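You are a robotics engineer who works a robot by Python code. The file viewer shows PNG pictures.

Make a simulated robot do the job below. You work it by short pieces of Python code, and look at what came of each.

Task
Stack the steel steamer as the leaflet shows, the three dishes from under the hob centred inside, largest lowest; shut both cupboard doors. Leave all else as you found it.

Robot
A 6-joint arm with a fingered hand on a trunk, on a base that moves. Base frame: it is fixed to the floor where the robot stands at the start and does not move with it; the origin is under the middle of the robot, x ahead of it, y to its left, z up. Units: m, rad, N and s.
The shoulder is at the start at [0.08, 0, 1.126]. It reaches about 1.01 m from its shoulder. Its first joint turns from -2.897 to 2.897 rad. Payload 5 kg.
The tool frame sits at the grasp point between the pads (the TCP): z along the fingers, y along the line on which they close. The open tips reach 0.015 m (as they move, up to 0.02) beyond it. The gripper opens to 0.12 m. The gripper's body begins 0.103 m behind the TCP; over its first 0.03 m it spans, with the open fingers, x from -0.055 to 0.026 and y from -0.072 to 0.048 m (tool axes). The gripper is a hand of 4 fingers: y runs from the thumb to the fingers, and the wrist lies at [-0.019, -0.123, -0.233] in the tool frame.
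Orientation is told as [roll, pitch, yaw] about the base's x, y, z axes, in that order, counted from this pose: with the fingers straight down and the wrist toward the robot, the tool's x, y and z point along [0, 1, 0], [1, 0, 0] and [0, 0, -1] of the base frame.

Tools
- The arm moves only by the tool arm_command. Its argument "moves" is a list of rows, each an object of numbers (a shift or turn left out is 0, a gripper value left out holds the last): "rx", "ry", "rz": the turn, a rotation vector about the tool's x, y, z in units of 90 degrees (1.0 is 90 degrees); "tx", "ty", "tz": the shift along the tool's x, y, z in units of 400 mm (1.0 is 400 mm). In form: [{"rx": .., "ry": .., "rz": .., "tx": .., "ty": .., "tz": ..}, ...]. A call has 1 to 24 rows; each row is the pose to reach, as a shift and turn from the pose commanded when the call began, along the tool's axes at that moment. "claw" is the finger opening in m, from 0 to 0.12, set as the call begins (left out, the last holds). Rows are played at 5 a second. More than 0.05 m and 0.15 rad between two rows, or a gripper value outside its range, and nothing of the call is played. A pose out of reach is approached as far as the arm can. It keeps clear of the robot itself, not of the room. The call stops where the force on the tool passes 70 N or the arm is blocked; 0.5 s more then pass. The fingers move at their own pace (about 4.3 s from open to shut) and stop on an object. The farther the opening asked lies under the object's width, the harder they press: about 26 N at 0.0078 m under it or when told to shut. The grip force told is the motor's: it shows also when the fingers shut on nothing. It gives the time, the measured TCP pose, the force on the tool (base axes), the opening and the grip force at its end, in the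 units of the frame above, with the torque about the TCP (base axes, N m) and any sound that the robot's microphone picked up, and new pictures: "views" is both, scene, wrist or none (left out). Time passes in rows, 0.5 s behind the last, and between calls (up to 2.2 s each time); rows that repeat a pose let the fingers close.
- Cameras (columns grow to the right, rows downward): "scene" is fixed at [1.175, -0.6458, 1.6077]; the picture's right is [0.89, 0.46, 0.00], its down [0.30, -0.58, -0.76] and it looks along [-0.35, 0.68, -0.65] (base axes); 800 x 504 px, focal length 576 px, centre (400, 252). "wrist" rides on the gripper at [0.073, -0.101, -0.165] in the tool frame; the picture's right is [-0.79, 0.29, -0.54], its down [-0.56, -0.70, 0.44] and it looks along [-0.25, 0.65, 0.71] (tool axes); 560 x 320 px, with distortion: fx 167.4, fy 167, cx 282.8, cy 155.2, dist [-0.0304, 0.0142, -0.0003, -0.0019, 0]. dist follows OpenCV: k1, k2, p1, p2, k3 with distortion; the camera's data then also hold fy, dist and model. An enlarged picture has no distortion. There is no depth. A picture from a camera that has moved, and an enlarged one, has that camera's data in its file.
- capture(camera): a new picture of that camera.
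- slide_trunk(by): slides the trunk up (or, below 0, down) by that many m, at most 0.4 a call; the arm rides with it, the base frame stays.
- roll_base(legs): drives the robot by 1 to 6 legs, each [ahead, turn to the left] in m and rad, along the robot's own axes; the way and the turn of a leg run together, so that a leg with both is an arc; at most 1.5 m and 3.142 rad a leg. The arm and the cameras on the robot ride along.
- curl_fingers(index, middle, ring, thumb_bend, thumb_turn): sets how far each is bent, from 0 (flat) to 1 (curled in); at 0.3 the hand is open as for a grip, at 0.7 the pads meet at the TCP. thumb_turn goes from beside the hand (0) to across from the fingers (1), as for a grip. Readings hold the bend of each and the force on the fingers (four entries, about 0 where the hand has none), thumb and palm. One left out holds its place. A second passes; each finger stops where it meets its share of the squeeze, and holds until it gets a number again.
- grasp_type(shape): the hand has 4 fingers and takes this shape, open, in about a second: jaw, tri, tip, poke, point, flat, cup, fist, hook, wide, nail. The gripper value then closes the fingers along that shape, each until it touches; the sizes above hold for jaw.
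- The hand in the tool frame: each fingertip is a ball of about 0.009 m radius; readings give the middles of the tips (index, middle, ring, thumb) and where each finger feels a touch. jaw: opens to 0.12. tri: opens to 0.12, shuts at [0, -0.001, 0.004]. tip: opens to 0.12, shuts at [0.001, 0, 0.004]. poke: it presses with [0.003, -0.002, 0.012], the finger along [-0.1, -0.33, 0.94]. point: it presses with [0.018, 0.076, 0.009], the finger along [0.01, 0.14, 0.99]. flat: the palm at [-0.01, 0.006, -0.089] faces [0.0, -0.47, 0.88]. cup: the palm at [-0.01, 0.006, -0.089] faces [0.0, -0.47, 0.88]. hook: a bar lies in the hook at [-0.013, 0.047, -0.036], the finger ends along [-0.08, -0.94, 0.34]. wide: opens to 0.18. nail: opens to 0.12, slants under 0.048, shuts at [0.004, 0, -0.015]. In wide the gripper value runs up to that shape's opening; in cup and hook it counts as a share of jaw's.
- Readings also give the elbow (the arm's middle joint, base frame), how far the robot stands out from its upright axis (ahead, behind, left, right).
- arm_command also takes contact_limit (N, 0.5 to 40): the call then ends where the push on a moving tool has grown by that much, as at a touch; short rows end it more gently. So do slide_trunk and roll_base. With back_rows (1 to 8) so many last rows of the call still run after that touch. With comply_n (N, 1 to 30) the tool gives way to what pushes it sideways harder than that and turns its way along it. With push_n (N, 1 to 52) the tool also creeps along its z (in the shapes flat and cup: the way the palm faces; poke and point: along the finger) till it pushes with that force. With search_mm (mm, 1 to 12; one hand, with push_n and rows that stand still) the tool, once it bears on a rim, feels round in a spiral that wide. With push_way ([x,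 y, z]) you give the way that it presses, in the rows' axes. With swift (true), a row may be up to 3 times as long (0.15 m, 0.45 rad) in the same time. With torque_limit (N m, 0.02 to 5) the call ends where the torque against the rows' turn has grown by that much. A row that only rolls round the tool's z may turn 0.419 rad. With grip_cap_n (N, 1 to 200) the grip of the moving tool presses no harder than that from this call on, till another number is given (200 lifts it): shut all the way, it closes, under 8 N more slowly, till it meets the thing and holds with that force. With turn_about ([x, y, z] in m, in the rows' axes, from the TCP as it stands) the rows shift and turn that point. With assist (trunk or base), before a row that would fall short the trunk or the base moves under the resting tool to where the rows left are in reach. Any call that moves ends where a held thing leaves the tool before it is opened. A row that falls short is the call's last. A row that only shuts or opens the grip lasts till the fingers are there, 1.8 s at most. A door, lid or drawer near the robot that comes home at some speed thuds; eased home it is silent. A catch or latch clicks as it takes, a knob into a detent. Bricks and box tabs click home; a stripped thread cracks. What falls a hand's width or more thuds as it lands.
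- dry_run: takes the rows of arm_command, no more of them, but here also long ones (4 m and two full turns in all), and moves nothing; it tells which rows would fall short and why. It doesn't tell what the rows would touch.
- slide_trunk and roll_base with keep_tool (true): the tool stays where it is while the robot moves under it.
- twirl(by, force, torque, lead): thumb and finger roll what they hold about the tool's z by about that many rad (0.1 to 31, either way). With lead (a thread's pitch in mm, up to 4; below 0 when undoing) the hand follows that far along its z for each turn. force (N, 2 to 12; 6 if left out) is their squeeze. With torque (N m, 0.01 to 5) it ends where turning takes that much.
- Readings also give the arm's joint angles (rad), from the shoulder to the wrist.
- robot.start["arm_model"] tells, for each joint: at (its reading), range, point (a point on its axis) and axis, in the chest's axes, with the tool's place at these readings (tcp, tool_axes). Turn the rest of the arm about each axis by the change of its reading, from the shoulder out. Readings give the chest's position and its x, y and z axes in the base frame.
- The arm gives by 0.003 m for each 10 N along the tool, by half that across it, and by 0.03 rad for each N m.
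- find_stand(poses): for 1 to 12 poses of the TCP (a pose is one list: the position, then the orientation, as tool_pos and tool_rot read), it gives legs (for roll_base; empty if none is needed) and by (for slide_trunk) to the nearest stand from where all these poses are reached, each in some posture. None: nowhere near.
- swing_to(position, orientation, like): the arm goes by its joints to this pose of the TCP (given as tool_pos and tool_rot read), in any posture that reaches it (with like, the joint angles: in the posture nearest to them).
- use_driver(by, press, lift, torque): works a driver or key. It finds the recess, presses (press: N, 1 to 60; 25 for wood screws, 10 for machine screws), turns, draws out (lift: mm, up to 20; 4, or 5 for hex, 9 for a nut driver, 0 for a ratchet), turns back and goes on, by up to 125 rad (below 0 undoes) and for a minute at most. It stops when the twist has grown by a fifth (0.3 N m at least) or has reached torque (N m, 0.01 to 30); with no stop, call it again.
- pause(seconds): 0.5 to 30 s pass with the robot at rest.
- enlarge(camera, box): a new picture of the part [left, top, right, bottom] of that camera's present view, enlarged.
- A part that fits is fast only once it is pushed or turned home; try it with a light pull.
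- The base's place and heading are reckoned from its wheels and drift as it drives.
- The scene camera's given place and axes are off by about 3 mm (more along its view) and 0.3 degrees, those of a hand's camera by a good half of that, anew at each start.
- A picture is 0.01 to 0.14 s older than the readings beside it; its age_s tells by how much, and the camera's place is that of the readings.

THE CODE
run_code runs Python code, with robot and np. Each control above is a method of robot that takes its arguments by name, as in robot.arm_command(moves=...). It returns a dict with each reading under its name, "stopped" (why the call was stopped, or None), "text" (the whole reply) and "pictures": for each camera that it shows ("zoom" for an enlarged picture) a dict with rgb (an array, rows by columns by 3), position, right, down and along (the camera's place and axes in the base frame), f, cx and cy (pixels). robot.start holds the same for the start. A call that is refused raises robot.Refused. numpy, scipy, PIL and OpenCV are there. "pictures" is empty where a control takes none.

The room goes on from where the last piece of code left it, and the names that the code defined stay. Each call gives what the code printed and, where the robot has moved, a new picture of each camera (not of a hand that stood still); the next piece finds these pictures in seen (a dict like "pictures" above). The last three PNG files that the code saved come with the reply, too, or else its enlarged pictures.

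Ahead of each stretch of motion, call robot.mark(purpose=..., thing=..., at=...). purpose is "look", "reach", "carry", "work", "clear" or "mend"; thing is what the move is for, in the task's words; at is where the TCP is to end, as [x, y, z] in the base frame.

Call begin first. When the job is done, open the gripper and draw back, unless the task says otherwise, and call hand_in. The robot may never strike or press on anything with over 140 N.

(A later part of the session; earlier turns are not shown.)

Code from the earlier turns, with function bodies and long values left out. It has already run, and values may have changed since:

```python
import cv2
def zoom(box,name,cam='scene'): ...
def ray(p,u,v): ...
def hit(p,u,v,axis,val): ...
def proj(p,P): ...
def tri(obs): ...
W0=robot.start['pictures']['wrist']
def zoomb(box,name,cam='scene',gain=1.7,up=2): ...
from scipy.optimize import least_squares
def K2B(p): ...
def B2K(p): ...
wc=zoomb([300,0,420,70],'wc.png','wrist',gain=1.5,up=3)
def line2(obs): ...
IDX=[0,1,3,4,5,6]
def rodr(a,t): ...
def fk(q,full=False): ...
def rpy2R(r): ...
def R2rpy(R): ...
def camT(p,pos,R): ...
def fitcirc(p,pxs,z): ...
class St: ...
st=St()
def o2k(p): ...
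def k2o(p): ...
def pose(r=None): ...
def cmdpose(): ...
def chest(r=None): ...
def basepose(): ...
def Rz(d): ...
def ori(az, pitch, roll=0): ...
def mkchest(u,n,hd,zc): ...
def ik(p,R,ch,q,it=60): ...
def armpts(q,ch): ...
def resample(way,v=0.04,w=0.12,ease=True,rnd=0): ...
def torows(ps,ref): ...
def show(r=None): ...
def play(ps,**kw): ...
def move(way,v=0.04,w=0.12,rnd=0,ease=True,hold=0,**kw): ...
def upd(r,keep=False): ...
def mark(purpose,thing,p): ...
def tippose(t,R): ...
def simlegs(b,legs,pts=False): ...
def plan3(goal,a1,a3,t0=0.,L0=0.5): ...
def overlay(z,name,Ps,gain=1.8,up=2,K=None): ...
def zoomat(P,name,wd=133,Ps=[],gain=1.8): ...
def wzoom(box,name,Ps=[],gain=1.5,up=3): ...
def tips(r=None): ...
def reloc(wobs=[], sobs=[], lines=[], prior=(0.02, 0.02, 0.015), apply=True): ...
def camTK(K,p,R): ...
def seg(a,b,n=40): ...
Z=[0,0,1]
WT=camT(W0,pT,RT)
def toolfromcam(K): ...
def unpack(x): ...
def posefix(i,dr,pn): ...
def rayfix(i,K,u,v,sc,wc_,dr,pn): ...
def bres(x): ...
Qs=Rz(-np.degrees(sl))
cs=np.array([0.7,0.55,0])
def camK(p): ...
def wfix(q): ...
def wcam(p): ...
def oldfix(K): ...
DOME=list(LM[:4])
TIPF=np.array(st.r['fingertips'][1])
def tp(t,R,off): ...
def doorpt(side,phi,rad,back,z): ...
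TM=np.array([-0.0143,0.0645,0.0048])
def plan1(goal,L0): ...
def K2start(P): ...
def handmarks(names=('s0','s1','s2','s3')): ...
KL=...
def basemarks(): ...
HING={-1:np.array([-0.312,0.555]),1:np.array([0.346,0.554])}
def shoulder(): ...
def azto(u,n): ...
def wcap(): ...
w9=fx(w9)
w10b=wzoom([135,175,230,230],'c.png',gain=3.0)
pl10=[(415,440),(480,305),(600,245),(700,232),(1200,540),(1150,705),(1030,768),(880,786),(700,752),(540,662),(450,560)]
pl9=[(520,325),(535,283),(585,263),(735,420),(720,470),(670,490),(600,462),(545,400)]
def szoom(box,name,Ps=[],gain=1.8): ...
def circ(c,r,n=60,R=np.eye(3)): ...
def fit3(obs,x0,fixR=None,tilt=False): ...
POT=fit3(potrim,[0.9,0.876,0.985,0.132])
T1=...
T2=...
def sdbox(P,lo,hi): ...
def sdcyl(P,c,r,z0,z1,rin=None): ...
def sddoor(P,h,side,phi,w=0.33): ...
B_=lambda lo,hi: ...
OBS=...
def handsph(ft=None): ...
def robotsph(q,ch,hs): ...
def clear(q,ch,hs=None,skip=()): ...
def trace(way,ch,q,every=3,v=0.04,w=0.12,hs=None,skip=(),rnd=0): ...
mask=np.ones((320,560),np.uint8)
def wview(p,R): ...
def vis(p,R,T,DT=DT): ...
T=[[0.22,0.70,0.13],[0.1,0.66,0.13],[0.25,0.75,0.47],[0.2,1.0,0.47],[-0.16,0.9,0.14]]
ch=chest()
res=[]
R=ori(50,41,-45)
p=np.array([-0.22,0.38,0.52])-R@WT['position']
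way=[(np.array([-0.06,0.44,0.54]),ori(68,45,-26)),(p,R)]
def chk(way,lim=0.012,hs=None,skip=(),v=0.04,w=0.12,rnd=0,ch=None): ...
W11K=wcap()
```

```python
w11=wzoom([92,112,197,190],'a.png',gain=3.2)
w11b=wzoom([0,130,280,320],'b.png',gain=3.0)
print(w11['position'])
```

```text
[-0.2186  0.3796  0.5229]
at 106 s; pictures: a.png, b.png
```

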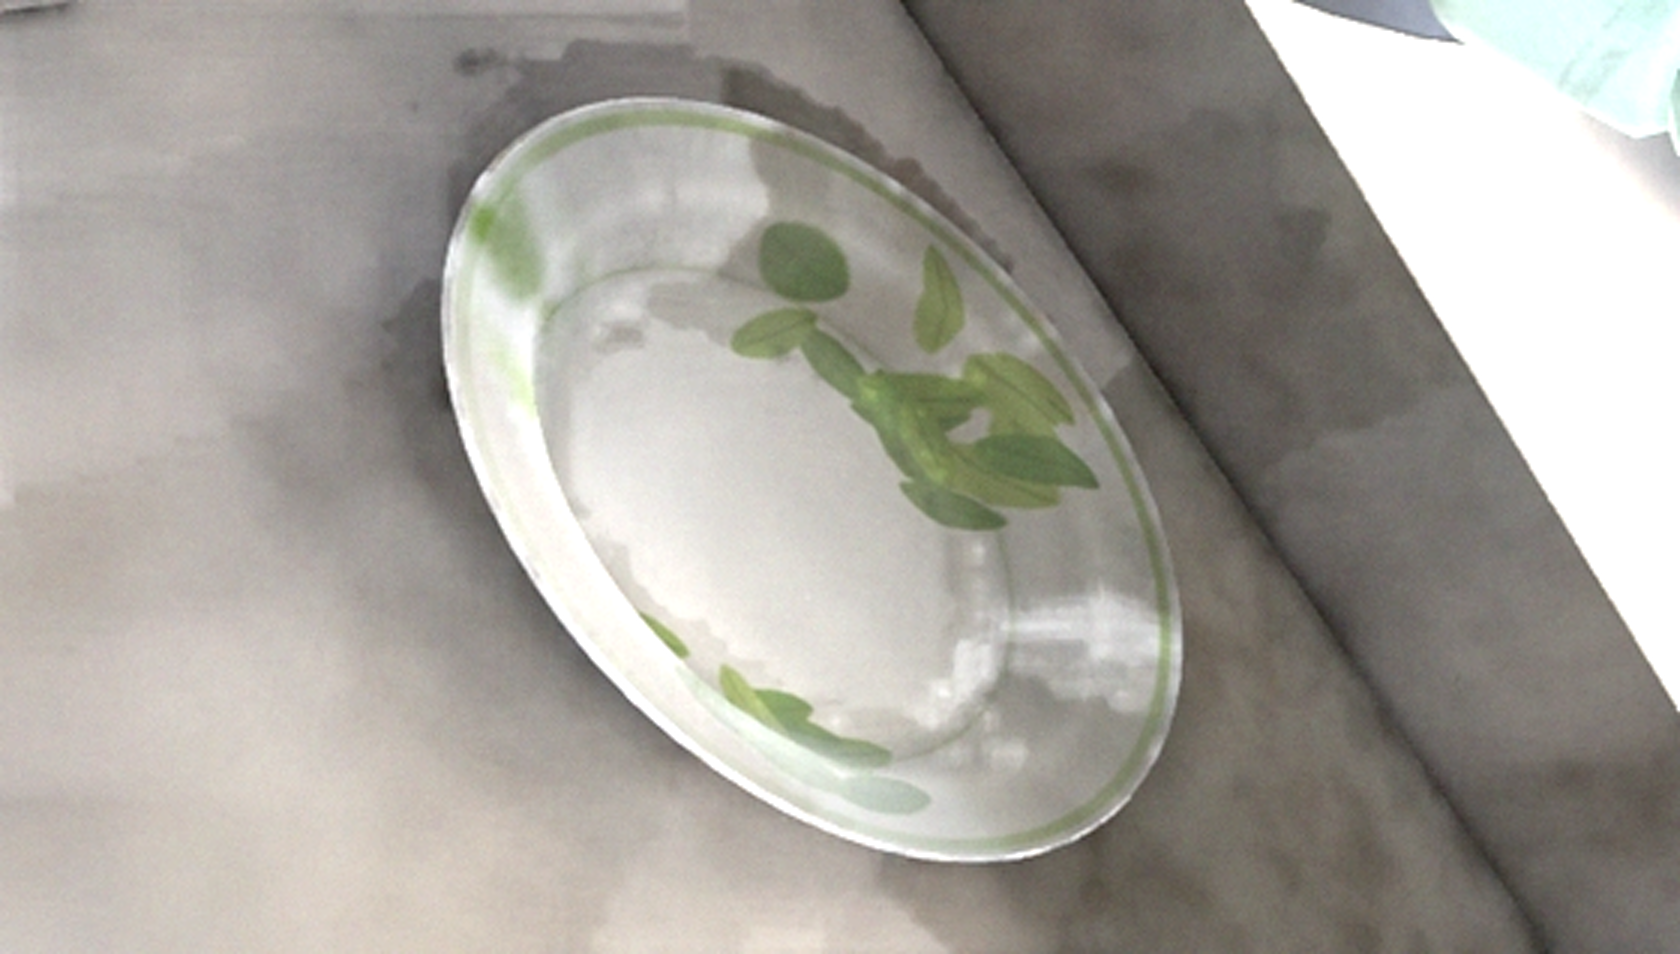

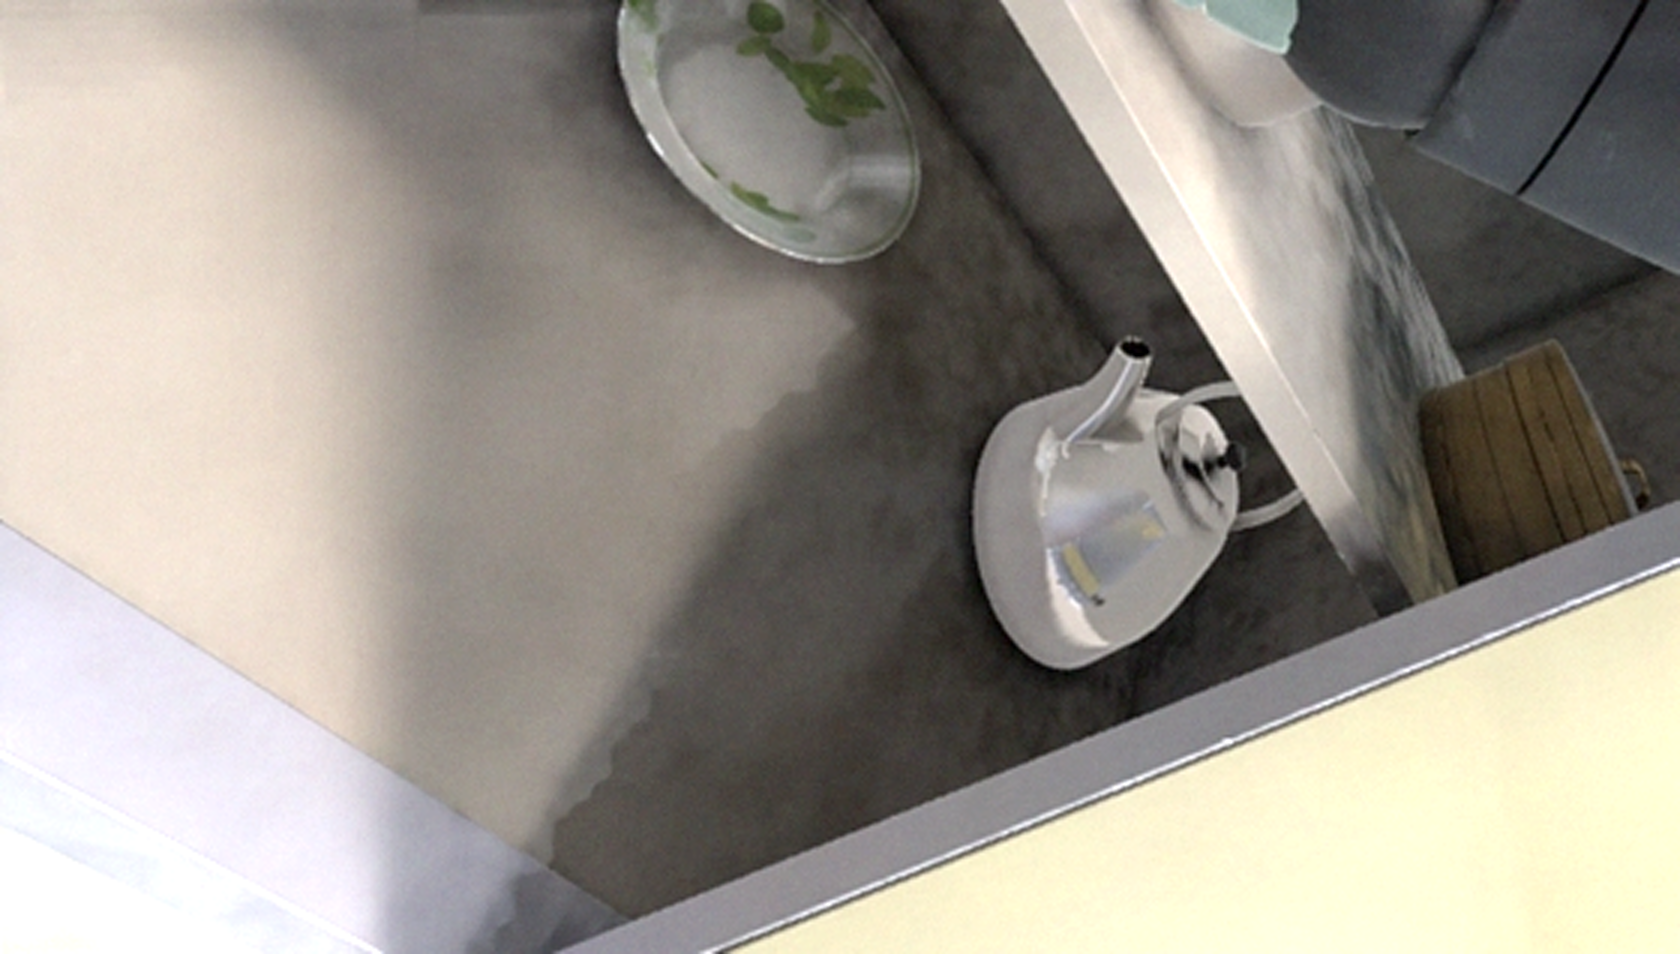

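```python
pl11=np.array([(442,310),(480,180),(560,113),(660,97),(800,130),(960,230),(1080,365),(1160,525),(1182,650),(1135,795),(1050,852),(960,862),(820,828),(680,742),(560,620),(470,455)])/3
D1=fit3([(w11,pl11),(w10b,np.array(pl10)/3),(w9,np.array(pl9)/3)],[-0.161,0.915,0.15,0.102])
def concentric(K,px,c):
    s=least_squares(lambda x:[np.linalg.norm(hit(K,u,v,2,x[1])[:2]-c[:2])-x[0] for u,v in px],[0.07,c[2]-0.02]);return s.x,np.std(s.fun).round(4)
c11=np.r_[fitcirc(w11,pl11,D1[2])[0],D1[2]];print(c11)
print('green ring',concentric(w11,np.array([(545,315),(600,277),(660,267),(715,272),(1005,560),(1012,630),(990,700),(930,750)])/3,c11))
print('lip inner',concentric(w11,np.array([(536,400),(560,490),(600,565),(645,618),(700,678),(770,728),(840,763)])/3,c11))
print('lip inner at 0.08',[np.linalg.norm(hit(w11,645/3,618/3,2,D1[2]-d)[:2]-c11[:2]).round(4) for d in (0,0.003,0.006,0.009)])
print('back floor',[hit(w11,1150/3,365/3,2,z_).round(3) for z_ in (0.105,0.115)],'strip',[hit(w11b,300/3,712/3,2,z_).round(3) for z_ in (0.105,0.115)],hit(w11b,200/3,845/3,2,0.115))
print('strip front',line2([(w11b,200/3,845/3),(w9,420/3,775/3)]),'strip back',line2([(w11b,300/3,712/3),(w9,460/3,735/3)]))
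way=[(np.array([-0.05,0.43,0.545]),ori(68,42,-24)),(np.array([0.0,0.36,0.65]),ori(95,34))]
chk(way,0.01,rnd=1.5)
mark('reach','single cupboard door right of the hob',[1.18,0.55,0.655])
move(way,rnd=1.5)
legs=plan1([1.07,-0.20],1.1);print(legs,simlegs(basepose(),legs))
r=upd(robot.roll_base(legs=legs))
```

```text
fit [-0.1614  0.9135  0.1519  0.1016] rms mm 0.67
[-0.1614  0.9137  0.1519]
green ring (array([0.0666, 0.1291]), np.float64(0.0003))
lip inner (array([0.0781, 0.1459]), np.float64(0.0004))
lip inner at 0.08 [np.float64(0.0846), np.float64(0.081), np.float64(0.0773), np.float64(0.0737)]
back floor [array([-0.142,  1.131,  0.105]), array([-0.143,  1.113,  0.115])] strip [array([-0.075,  0.615,  0.105]), array([-0.078,  0.609,  0.115])] [-0.0694  0.5772  0.115 ]
strip front [0.5847 0.0995] strip back [0.6123 0.1099]
t 108.4 stop None TCP [-0.0008  0.3609  0.6502] z [-0.0724  0.8245 -0.5612] y [-0.0497  0.559   0.8277]
 F [ 0.2  0.  -0.8] T [ 0.01 -0.02 -0.02] gap 0.1845 grip 0.1 ff [0.0, 0.1, 0.0, 0.0, 0.0, 0.0] bend [0.19, 0.22, 0.22, 0.29, 0.02]
 q [-1.461, -0.099, 0.0, 2.241, 0.148, -0.527, -0.126] chest z 0.9375 base [-0.0362 -0.2133  0.1265]
  | joints allow a turn about the tool's z of: [0.0, -2.094]
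[[1.1086634427960307, -0.22909730984061047]] [ 1.07   -0.2    -0.1026]
t 114.3 stop None TCP [1.2276 0.3284 0.6499] z [ 0.1417  0.8143 -0.5628] y [0.0965 0.5545 0.8266]
 F [0.2 0.1 0.7] T [ 0.06 -0.02 -0.02] gap 0.1845 grip 0.1 ff [0.0, 0.0, 0.1, 0.0, 0.0, 0.0] bend [0.19, 0.22, 0.22, 0.29, 0.02]
 q [-1.461, -0.099, 0.0, 2.241, 0.148, -0.527, -0.126] chest z 0.9368 base [ 1.0501 -0.2185 -0.1345]
at 114 s; pictures: scene, wrist
```

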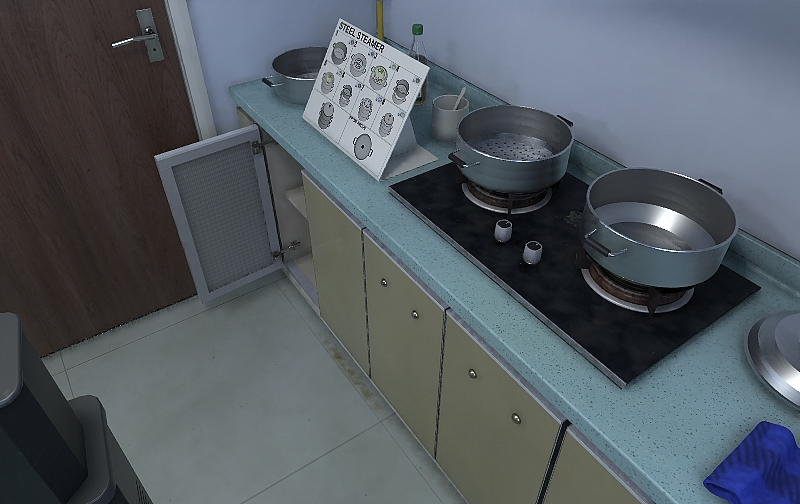

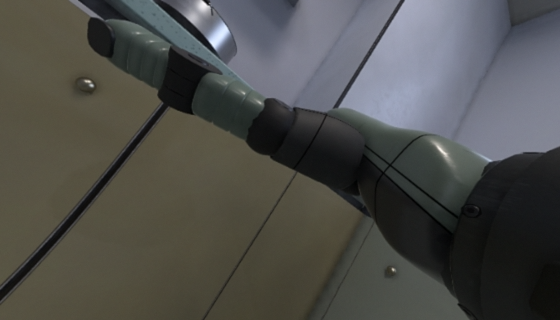

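```python
def startfix(p):
    q=dict(p);q['position']=Qs@(B2K(p['position'])-cs)+cs
    for k in ('right','down','along'): q[k]=Qs@B2K(p[k])
    return wfix(q)
wcK=startfix(wc);W0K=startfix(W0)
print('C right',hit(wcK,1138/3,503/3,1,0.549),'corner',hit(wcK,1300/3,615/3,1,0.548),'gB',hit(wcK,838/3,290/3,1,0.5497))
KL+=seg([1.35,0.549,0.113],[1.35,0.549,0.7227],15)+seg([1.68,0.548,0.113],[1.68,0.548,0.7227],15)
Wk=wcap();overlay(Wk,'a.png',KL+DOME+circ(POT[:3],POT[3]),1.8,3,Wk)
wg=wzoom([0,60,200,320],'b.png',gain=2.2)
sg=szoom([490,415,623,499],'c.png',gain=3.0)
```

```text
C right [1.3579 0.549  0.7228] corner [1.6997 0.548  0.7239] gB [1.0275 0.5497 0.7226]
at 114 s; pictures: a.png, b.png, c.png
```

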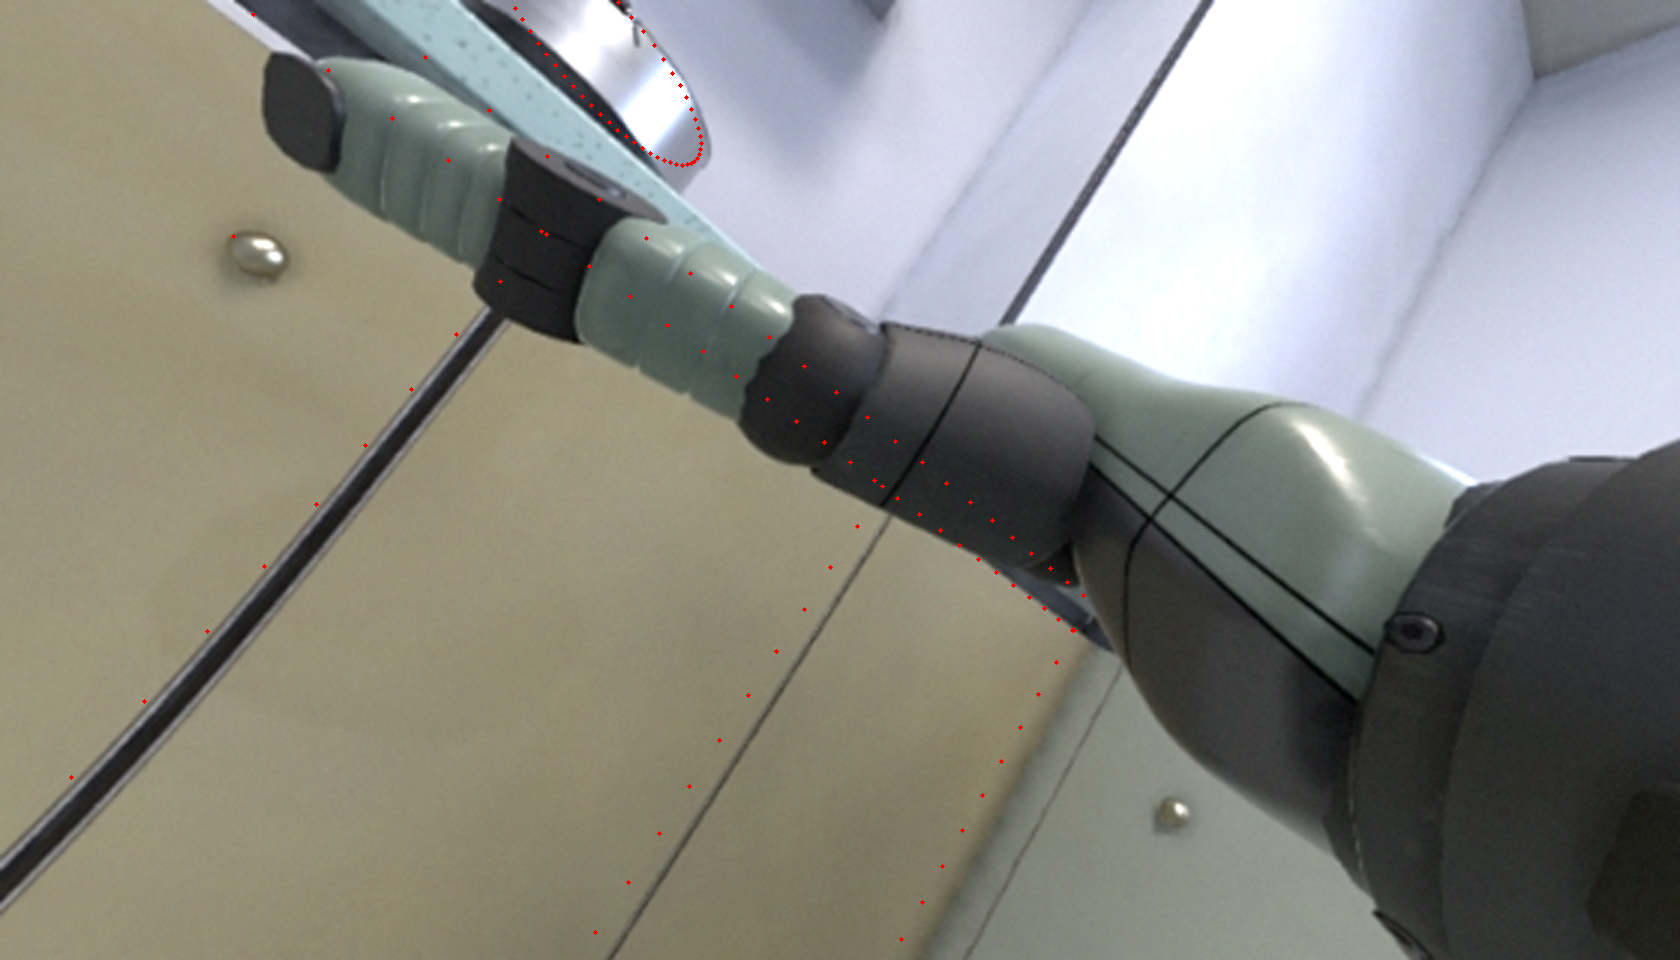

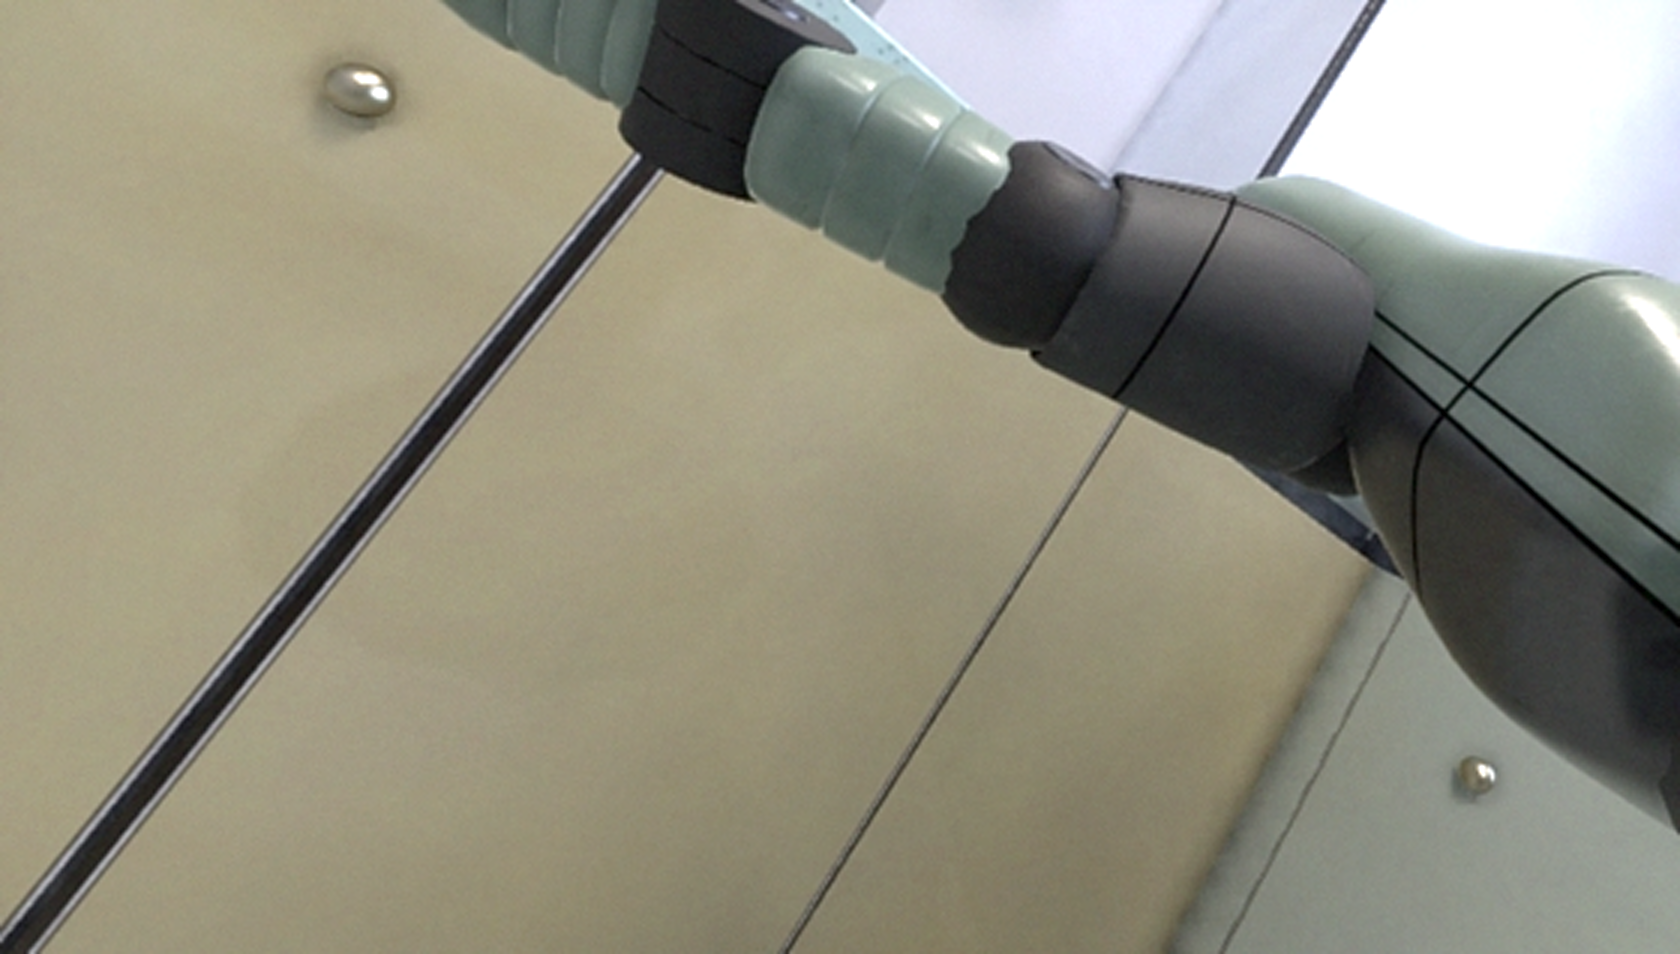

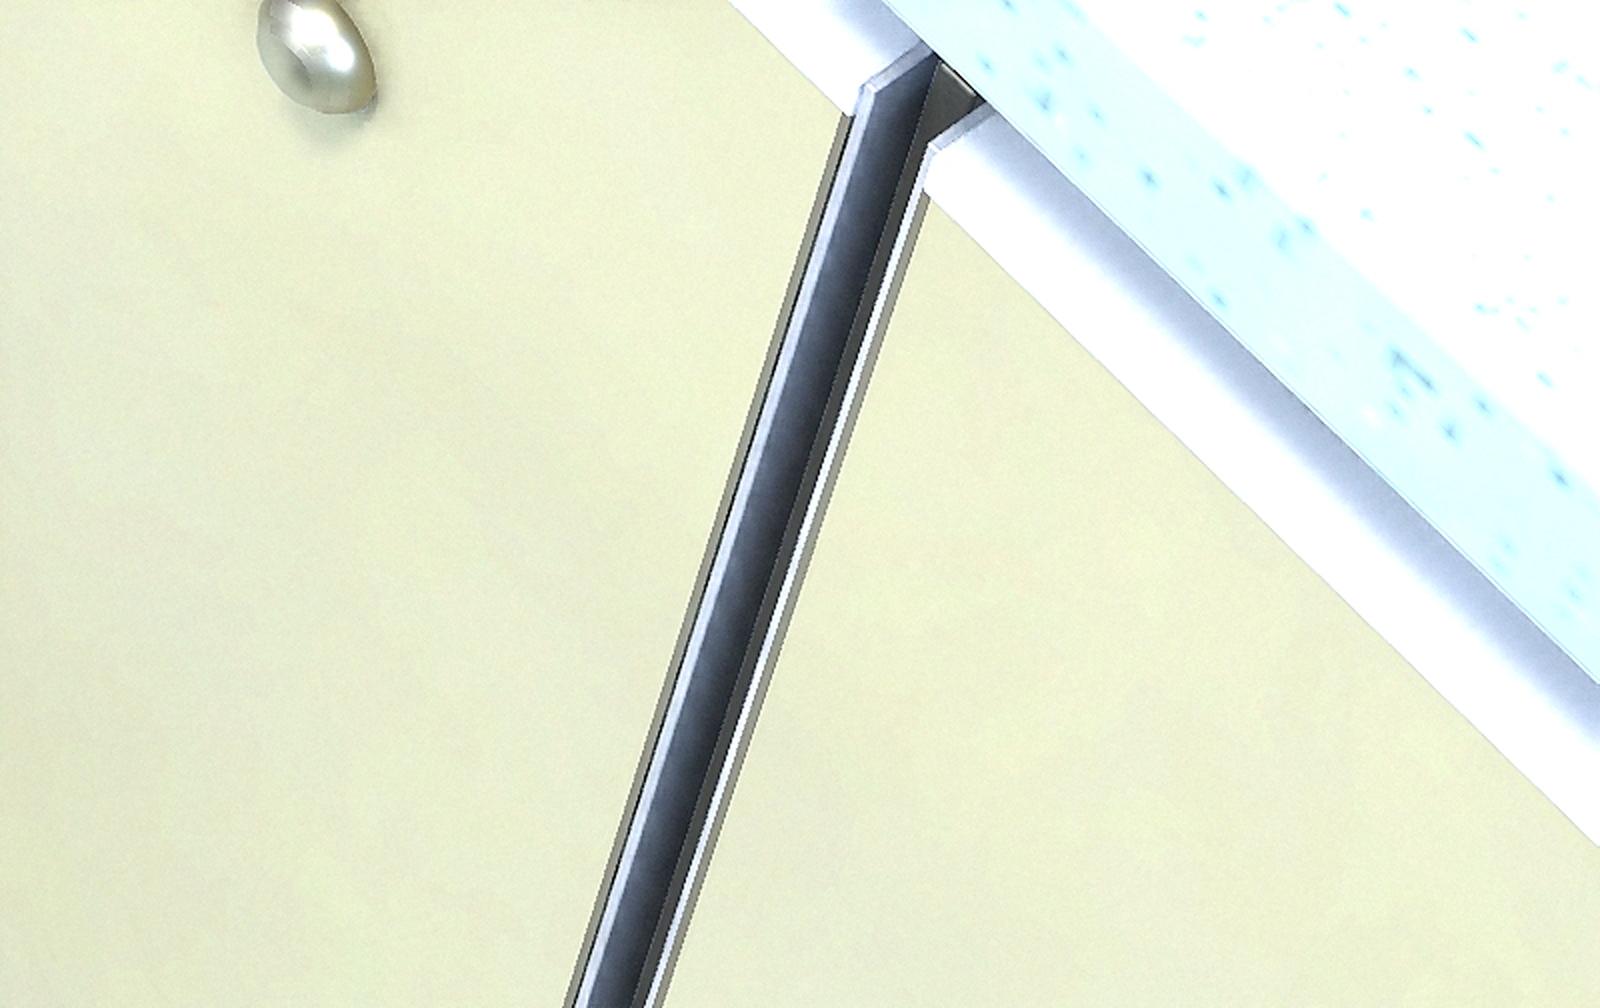

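```python
fx=reloc([(wg,360/3,91/3,DOME[3])],[],[(wg,645/3,168/3,[1.0284,0.5497,0],Z),(wg,25/3,938/3,[1.0284,0.5497,0],Z),(wg,1122/3,415/3,[1.359,0.549,0],Z),(wg,790/3,945/3,[1.359,0.549,0],Z),(wg,1372/3,567/3,[1.70,0.548,0],Z)],prior=(0.03,0.03,0.05))
Wk=fx(Wk);wg=fx(wg)
print('counter low',hit(Wk,430/3,58/3,1,0.538),'top',hit(wg,1300/3,513/3,1,0.549),'pot rim',fitcirc(Wk,np.array([(650,33),(685,80),(705,125),(709,155)])/3,POT[2]),[np.linalg.norm(hit(Wk,u/3,v/3,2,POT[2])[:2]-POT[:2]) for u,v in [(685,80),(709,150)]])
azC=azto(1.16,0.585);print(azC,shoulder())
Rc_=ori(azC,22.0);c1=tp([1.157,0.515,0.7345],Rc_,TIPF);c2=tp([1.16,0.586,0.7345],Rc_,TIPF)
trace([cmdpose(),c1,c2],chest(),st.r['joint angles'],2)
move([c1],v=0.035);print(tips()[:3])
Wk=wcap();overlay(Wk,'a.png',KL+DOME+circ(POT[:3],POT[3]),1.8,3,Wk)
zs=zoomat(tips()[1],'b.png',133,tips(),2.2)
```

```text
reloc [-0.0118  0.0048  0.0041] sd [0.0024 0.002  0.007 ] res [ 0.7  0.3  0.2  0.5 -0.4  0.2 -0.1 -0.  -0.4  0.2  0.1]
counter low [0.929  0.538  0.7613] top [1.5762 0.549  0.7206] pot rim (array([0.9063, 0.8614]), 0.1214, 0.0011) [np.float64(0.13560229437561697), np.float64(0.12899740203053048)]
87.00448495388002 [ 1.1176 -0.2245  0.9368]
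0 [1.216 0.333 0.65 ] q [-1.46 -0.1   2.24  0.15 -0.53 -0.13] e 0.0 wr [1.19 0.07 0.68] (0.152, 'top', 10)
2 [1.19  0.384 0.652] q [-1.54 -0.01  2.09  0.1  -0.39 -0.08] e 0.0 wr [1.18 0.12 0.66] (0.107, 'top', 10)
4 [1.158 0.447 0.655] q [-1.61  0.11  1.88  0.07 -0.21 -0.06] e 0.0 wr [1.16 0.18 0.64] (0.052, 'top', 15)
6 [1.141 0.514 0.656] q [-1.64  0.26  1.64  0.12 -0.07 -0.12] e 0.0 wr [1.15 0.25 0.63] (0.002, 'doorC', 15)
8 [1.143 0.553 0.656] q [-1.65  0.36  1.5   0.26 -0.03 -0.25] e 0.0 wr [1.15 0.29 0.63] (0.002, 'fascia', 15)
  min clearance (0.002, 'doorC', 15, 6)
t 116.5 stop None TCP [1.1395 0.4828 0.6551] z [ 0.0482  0.9264 -0.3735] y [0.0206 0.3729 0.9276]
 F [ 0.4 -0.3 -0.7] T [0.02 0.   0.01] gap 0.1845 grip 0.1 ff [0.0, 0.0, 0.0, 0.0, 0.0, 0.0] bend [0.19, 0.22, 0.22, 0.29, 0.02]
 q [-1.641, 0.187, 0.0, 1.747, 0.126, -0.101, -0.12] chest z 0.9368 base [ 1.0402 -0.2143 -0.1324]
  | joints allow a turn about the tool's z of: [0.0, 0.0]
[[1.1313 0.5124 0.7362]
 [1.1561 0.5154 0.7328]
 [1.1783 0.5073 0.7352]]
at 117 s; pictures: scene, wrist, a.png, b.png
```

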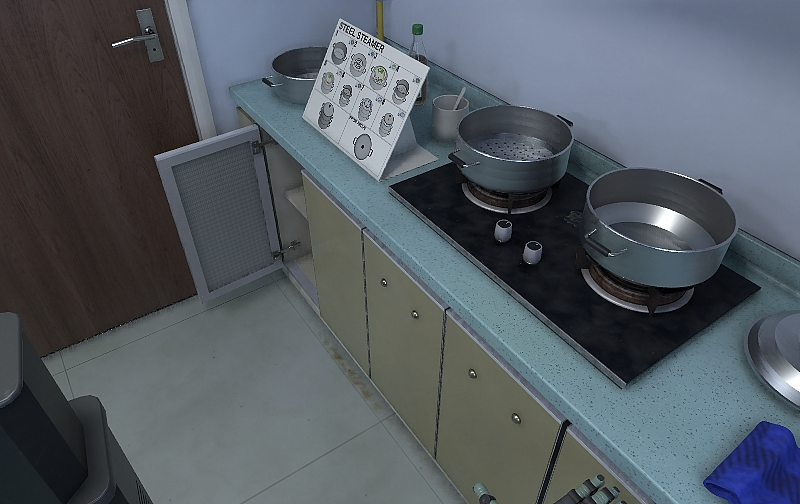

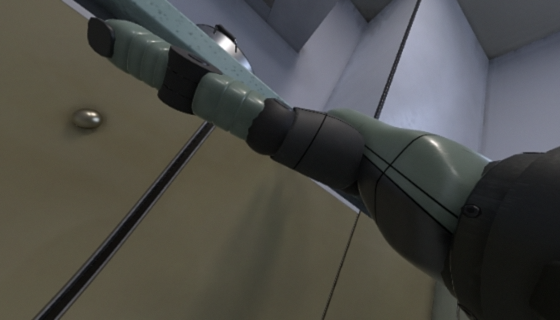

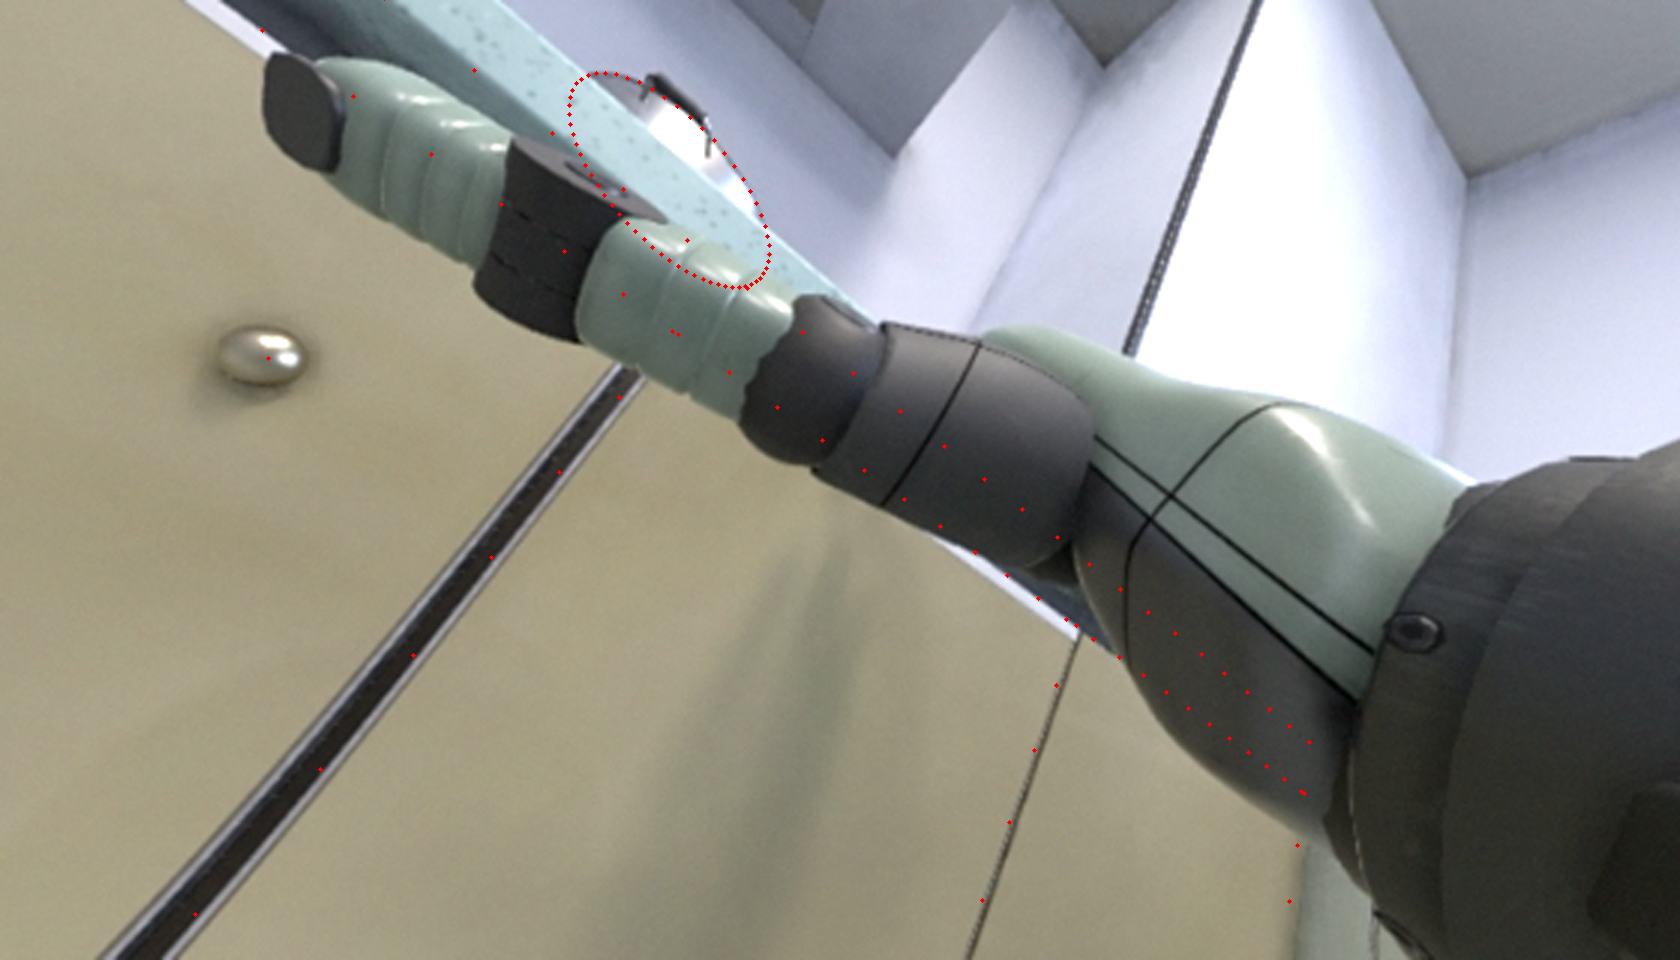

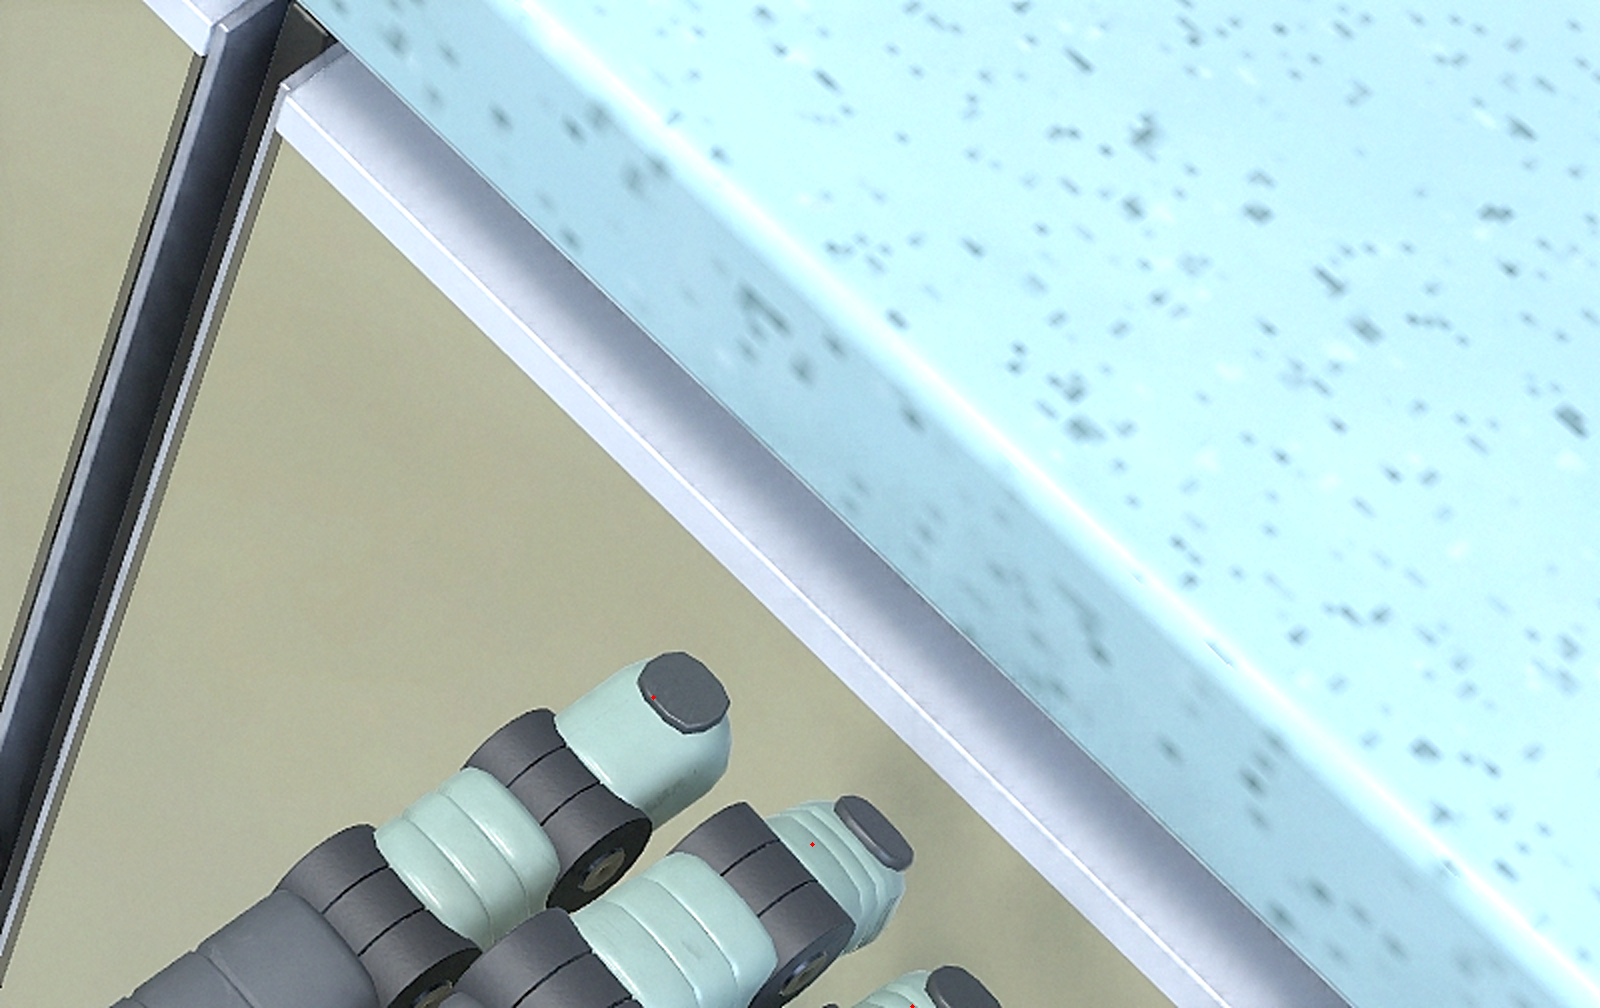

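```python
tt=tips()
fx=reloc([(Wk,263/3,356/3,DOME[3]),(wg,360/3,91/3,DOME[3])],[(zs,665/2,735/2,tt[0]),(zs,832/2,880/2,tt[1])],[(Wk,625/3,375/3,[1.0284,0.5497,0],Z),(Wk,143/3,955/3,[1.0284,0.5497,0],Z),(Wk,1078/3,640/3,[1.359,0.549,0],Z),(wg,1122/3,415/3,[1.359,0.549,0],Z),(wg,1372/3,567/3,[1.70,0.548,0],Z)])
c2=tp([1.161,0.586,0.7350],Rc_,TIPF)
r=move([c2],v=0.02,contact_limit=5);print(tips()[:3])
assert tips()[1][1]>0.581
mark('work','single cupboard door',[1.28,0.3,0.685])
upd(robot.curl_fingers(index=0.26,middle=0.32,ring=0.30));st.cmd=(k2o(c2[0]),st.Rc.T@c2[1]);print(tips()[:3])
move([tp([1.161,0.562,0.7145],ori(azC,23),TM),tp([1.161,0.538,0.7145],ori(azC,31),TM),tp([1.161,0.515,0.713],ori(azC,40),TM)],v=0.012,w=0.08);print(tips()[:3])
```

```text
reloc [ 0.0041 -0.0021  0.0097] sd [0.0009 0.001  0.0043] res [ 0.1  0.1 -0.1  0.9  0.5  0.9  0.4  0.4  0.1 -0.2  0.6  0.4  0.4  0.
 -0.  -1.3  0.4  0.2 -0.1  0.6]
t 119.8 stop None TCP [1.1457 0.5537 0.6546] z [ 0.0438  0.927  -0.3726] y [0.0188 0.3721 0.928 ]
 F [ 1.1  0.3 -0.2] T [ 0.01 -0.    0.  ] gap 0.1845 grip 0.1 ff [0.0, 0.2, 0.0, 0.0, 0.0, 0.0] bend [0.19, 0.22, 0.22, 0.29, 0.02]
 q [-1.651, 0.365, 0.0, 1.491, -0.157, -0.021, 0.155] chest z 0.9368 base [ 1.051  -0.2173 -0.1227]
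  | joints allow a turn about the tool's z of: [0.0, 0.0]
[[1.1374 0.5831 0.7357]
 [1.1622 0.5863 0.7323]
 [1.1844 0.5782 0.7347]]
t 121.1 stop None TCP [1.1449 0.5541 0.6601] z [ 0.0435  0.9296 -0.3661] y [0.0207 0.3655 0.9306]
 F [1.9 2.  5.1] T [-0.05  0.05  0.02] gap 0.1821 grip 6.8 ff [6.7, 4.7, 2.3, 0.0, 0.0, 0.1] bend [0.25, 0.33, 0.3, 0.29, 0.02]
 q [-1.651, 0.368, 0.0, 1.494, -0.152, -0.021, 0.154] chest z 0.9368 base [ 1.051  -0.2173 -0.1227]
  | mean force: [0.49, 0.57, 5.84]
  | touch: [[0.0103, 0.0574, -0.0235], [-0.0144, 0.0861, -0.0527], [-0.0353, 0.0646, -0.0075], -]
[[1.1379 0.5824 0.7327]
 [1.1602 0.5814 0.7197]
 [1.1813 0.5774 0.7249]]
t 123.4 stop None TCP [1.1454 0.4704 0.6657] z [ 0.0384  0.7666 -0.641 ] y [0.0279 0.6404 0.7675]
 F [-0.2 -0.1  0.1] T [ 0.03  0.02 -0.01] gap 0.1819 grip 0.0 ff [0.1, 0.0, 0.1, 0.0, 0.1, 0.0] bend [0.27, 0.32, 0.32, 0.29, 0.02]
 q [-1.639, 0.258, 0.0, 1.937, 0.019, -0.677, -0.019] chest z 0.9367 base [ 1.051  -0.2173 -0.1227]
  | joints allow a turn about the tool's z of: [2.443, -2.443]
[[1.1382 0.5201 0.7234]
 [1.1614 0.5155 0.7132]
 [1.1818 0.5111 0.7176]]
at 123 s; pictures: scene, wrist
```

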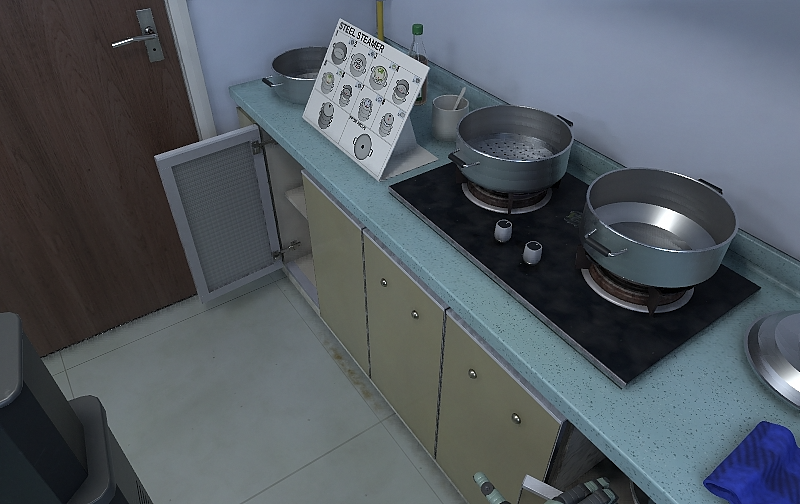

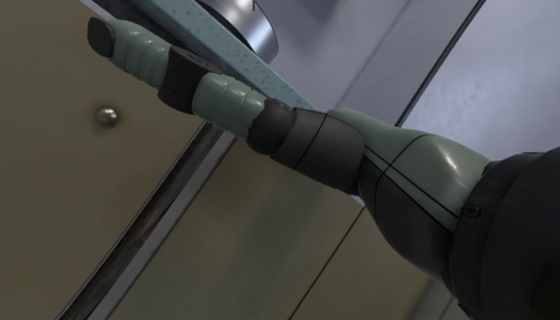

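```python
HE=HING[-1].copy();HING[1]=np.array([1.357,0.551]);HC=HING[1].copy()
wayC=[tp(doorpt(1,phi,rad,bk,zt),ori(az,pit),TM) for phi,rad,pit,az,bk,zt in [(28,0.205,53,87,0.036,0.707),(37,0.215,62,86,0.038,0.702),(46,0.225,68,85,0.040,0.699),(55,0.235,70,83,0.042,0.698),(65,0.24,70,81,0.044,0.698),(75,0.24,70,79,0.046,0.698),(82,0.24,70,78,0.047,0.698),(89,0.24,70,77,0.047,0.698)]]
OBS['doorC']=lambda P:sddoor(P,HC,1,89,0.325)
chk(wayC,0.005,skip=('doorC',))
move(wayC,v=0.022,w=0.08);print(tips())
W12K=wcap();w12=wzoom([60,70,260,220],'a.png',gain=2.6)
zs=szoom([520,400,700,504],'b.png',gain=3.0)
```

```text
t 127.0 stop None TCP [1.2805 0.254  0.6785] z [ 0.0748  0.3366 -0.9387] y [0.209  0.9151 0.3448]
 F [-0.3  0.4 -0.5] T [0.03 0.02 0.  ] gap 0.1818 grip 0.1 ff [0.0, 0.0, 0.0, 0.1, 0.0, 0.0] bend [0.27, 0.32, 0.3, 0.29, 0.02]
 q [-1.272, 0.278, 0.0, 2.475, 0.175, -1.761, -0.075] chest z 0.9368 base [ 1.051  -0.2173 -0.1227]
  | joints allow a turn about the tool's z of: [1.047, -0.873]
[[1.2873 0.3258 0.7039]
 [1.3082 0.3127 0.6967]
 [1.3301 0.309  0.7023]
 [1.1374 0.2117 0.7566]]
at 127 s; pictures: scene, wrist, a.png, b.png
```

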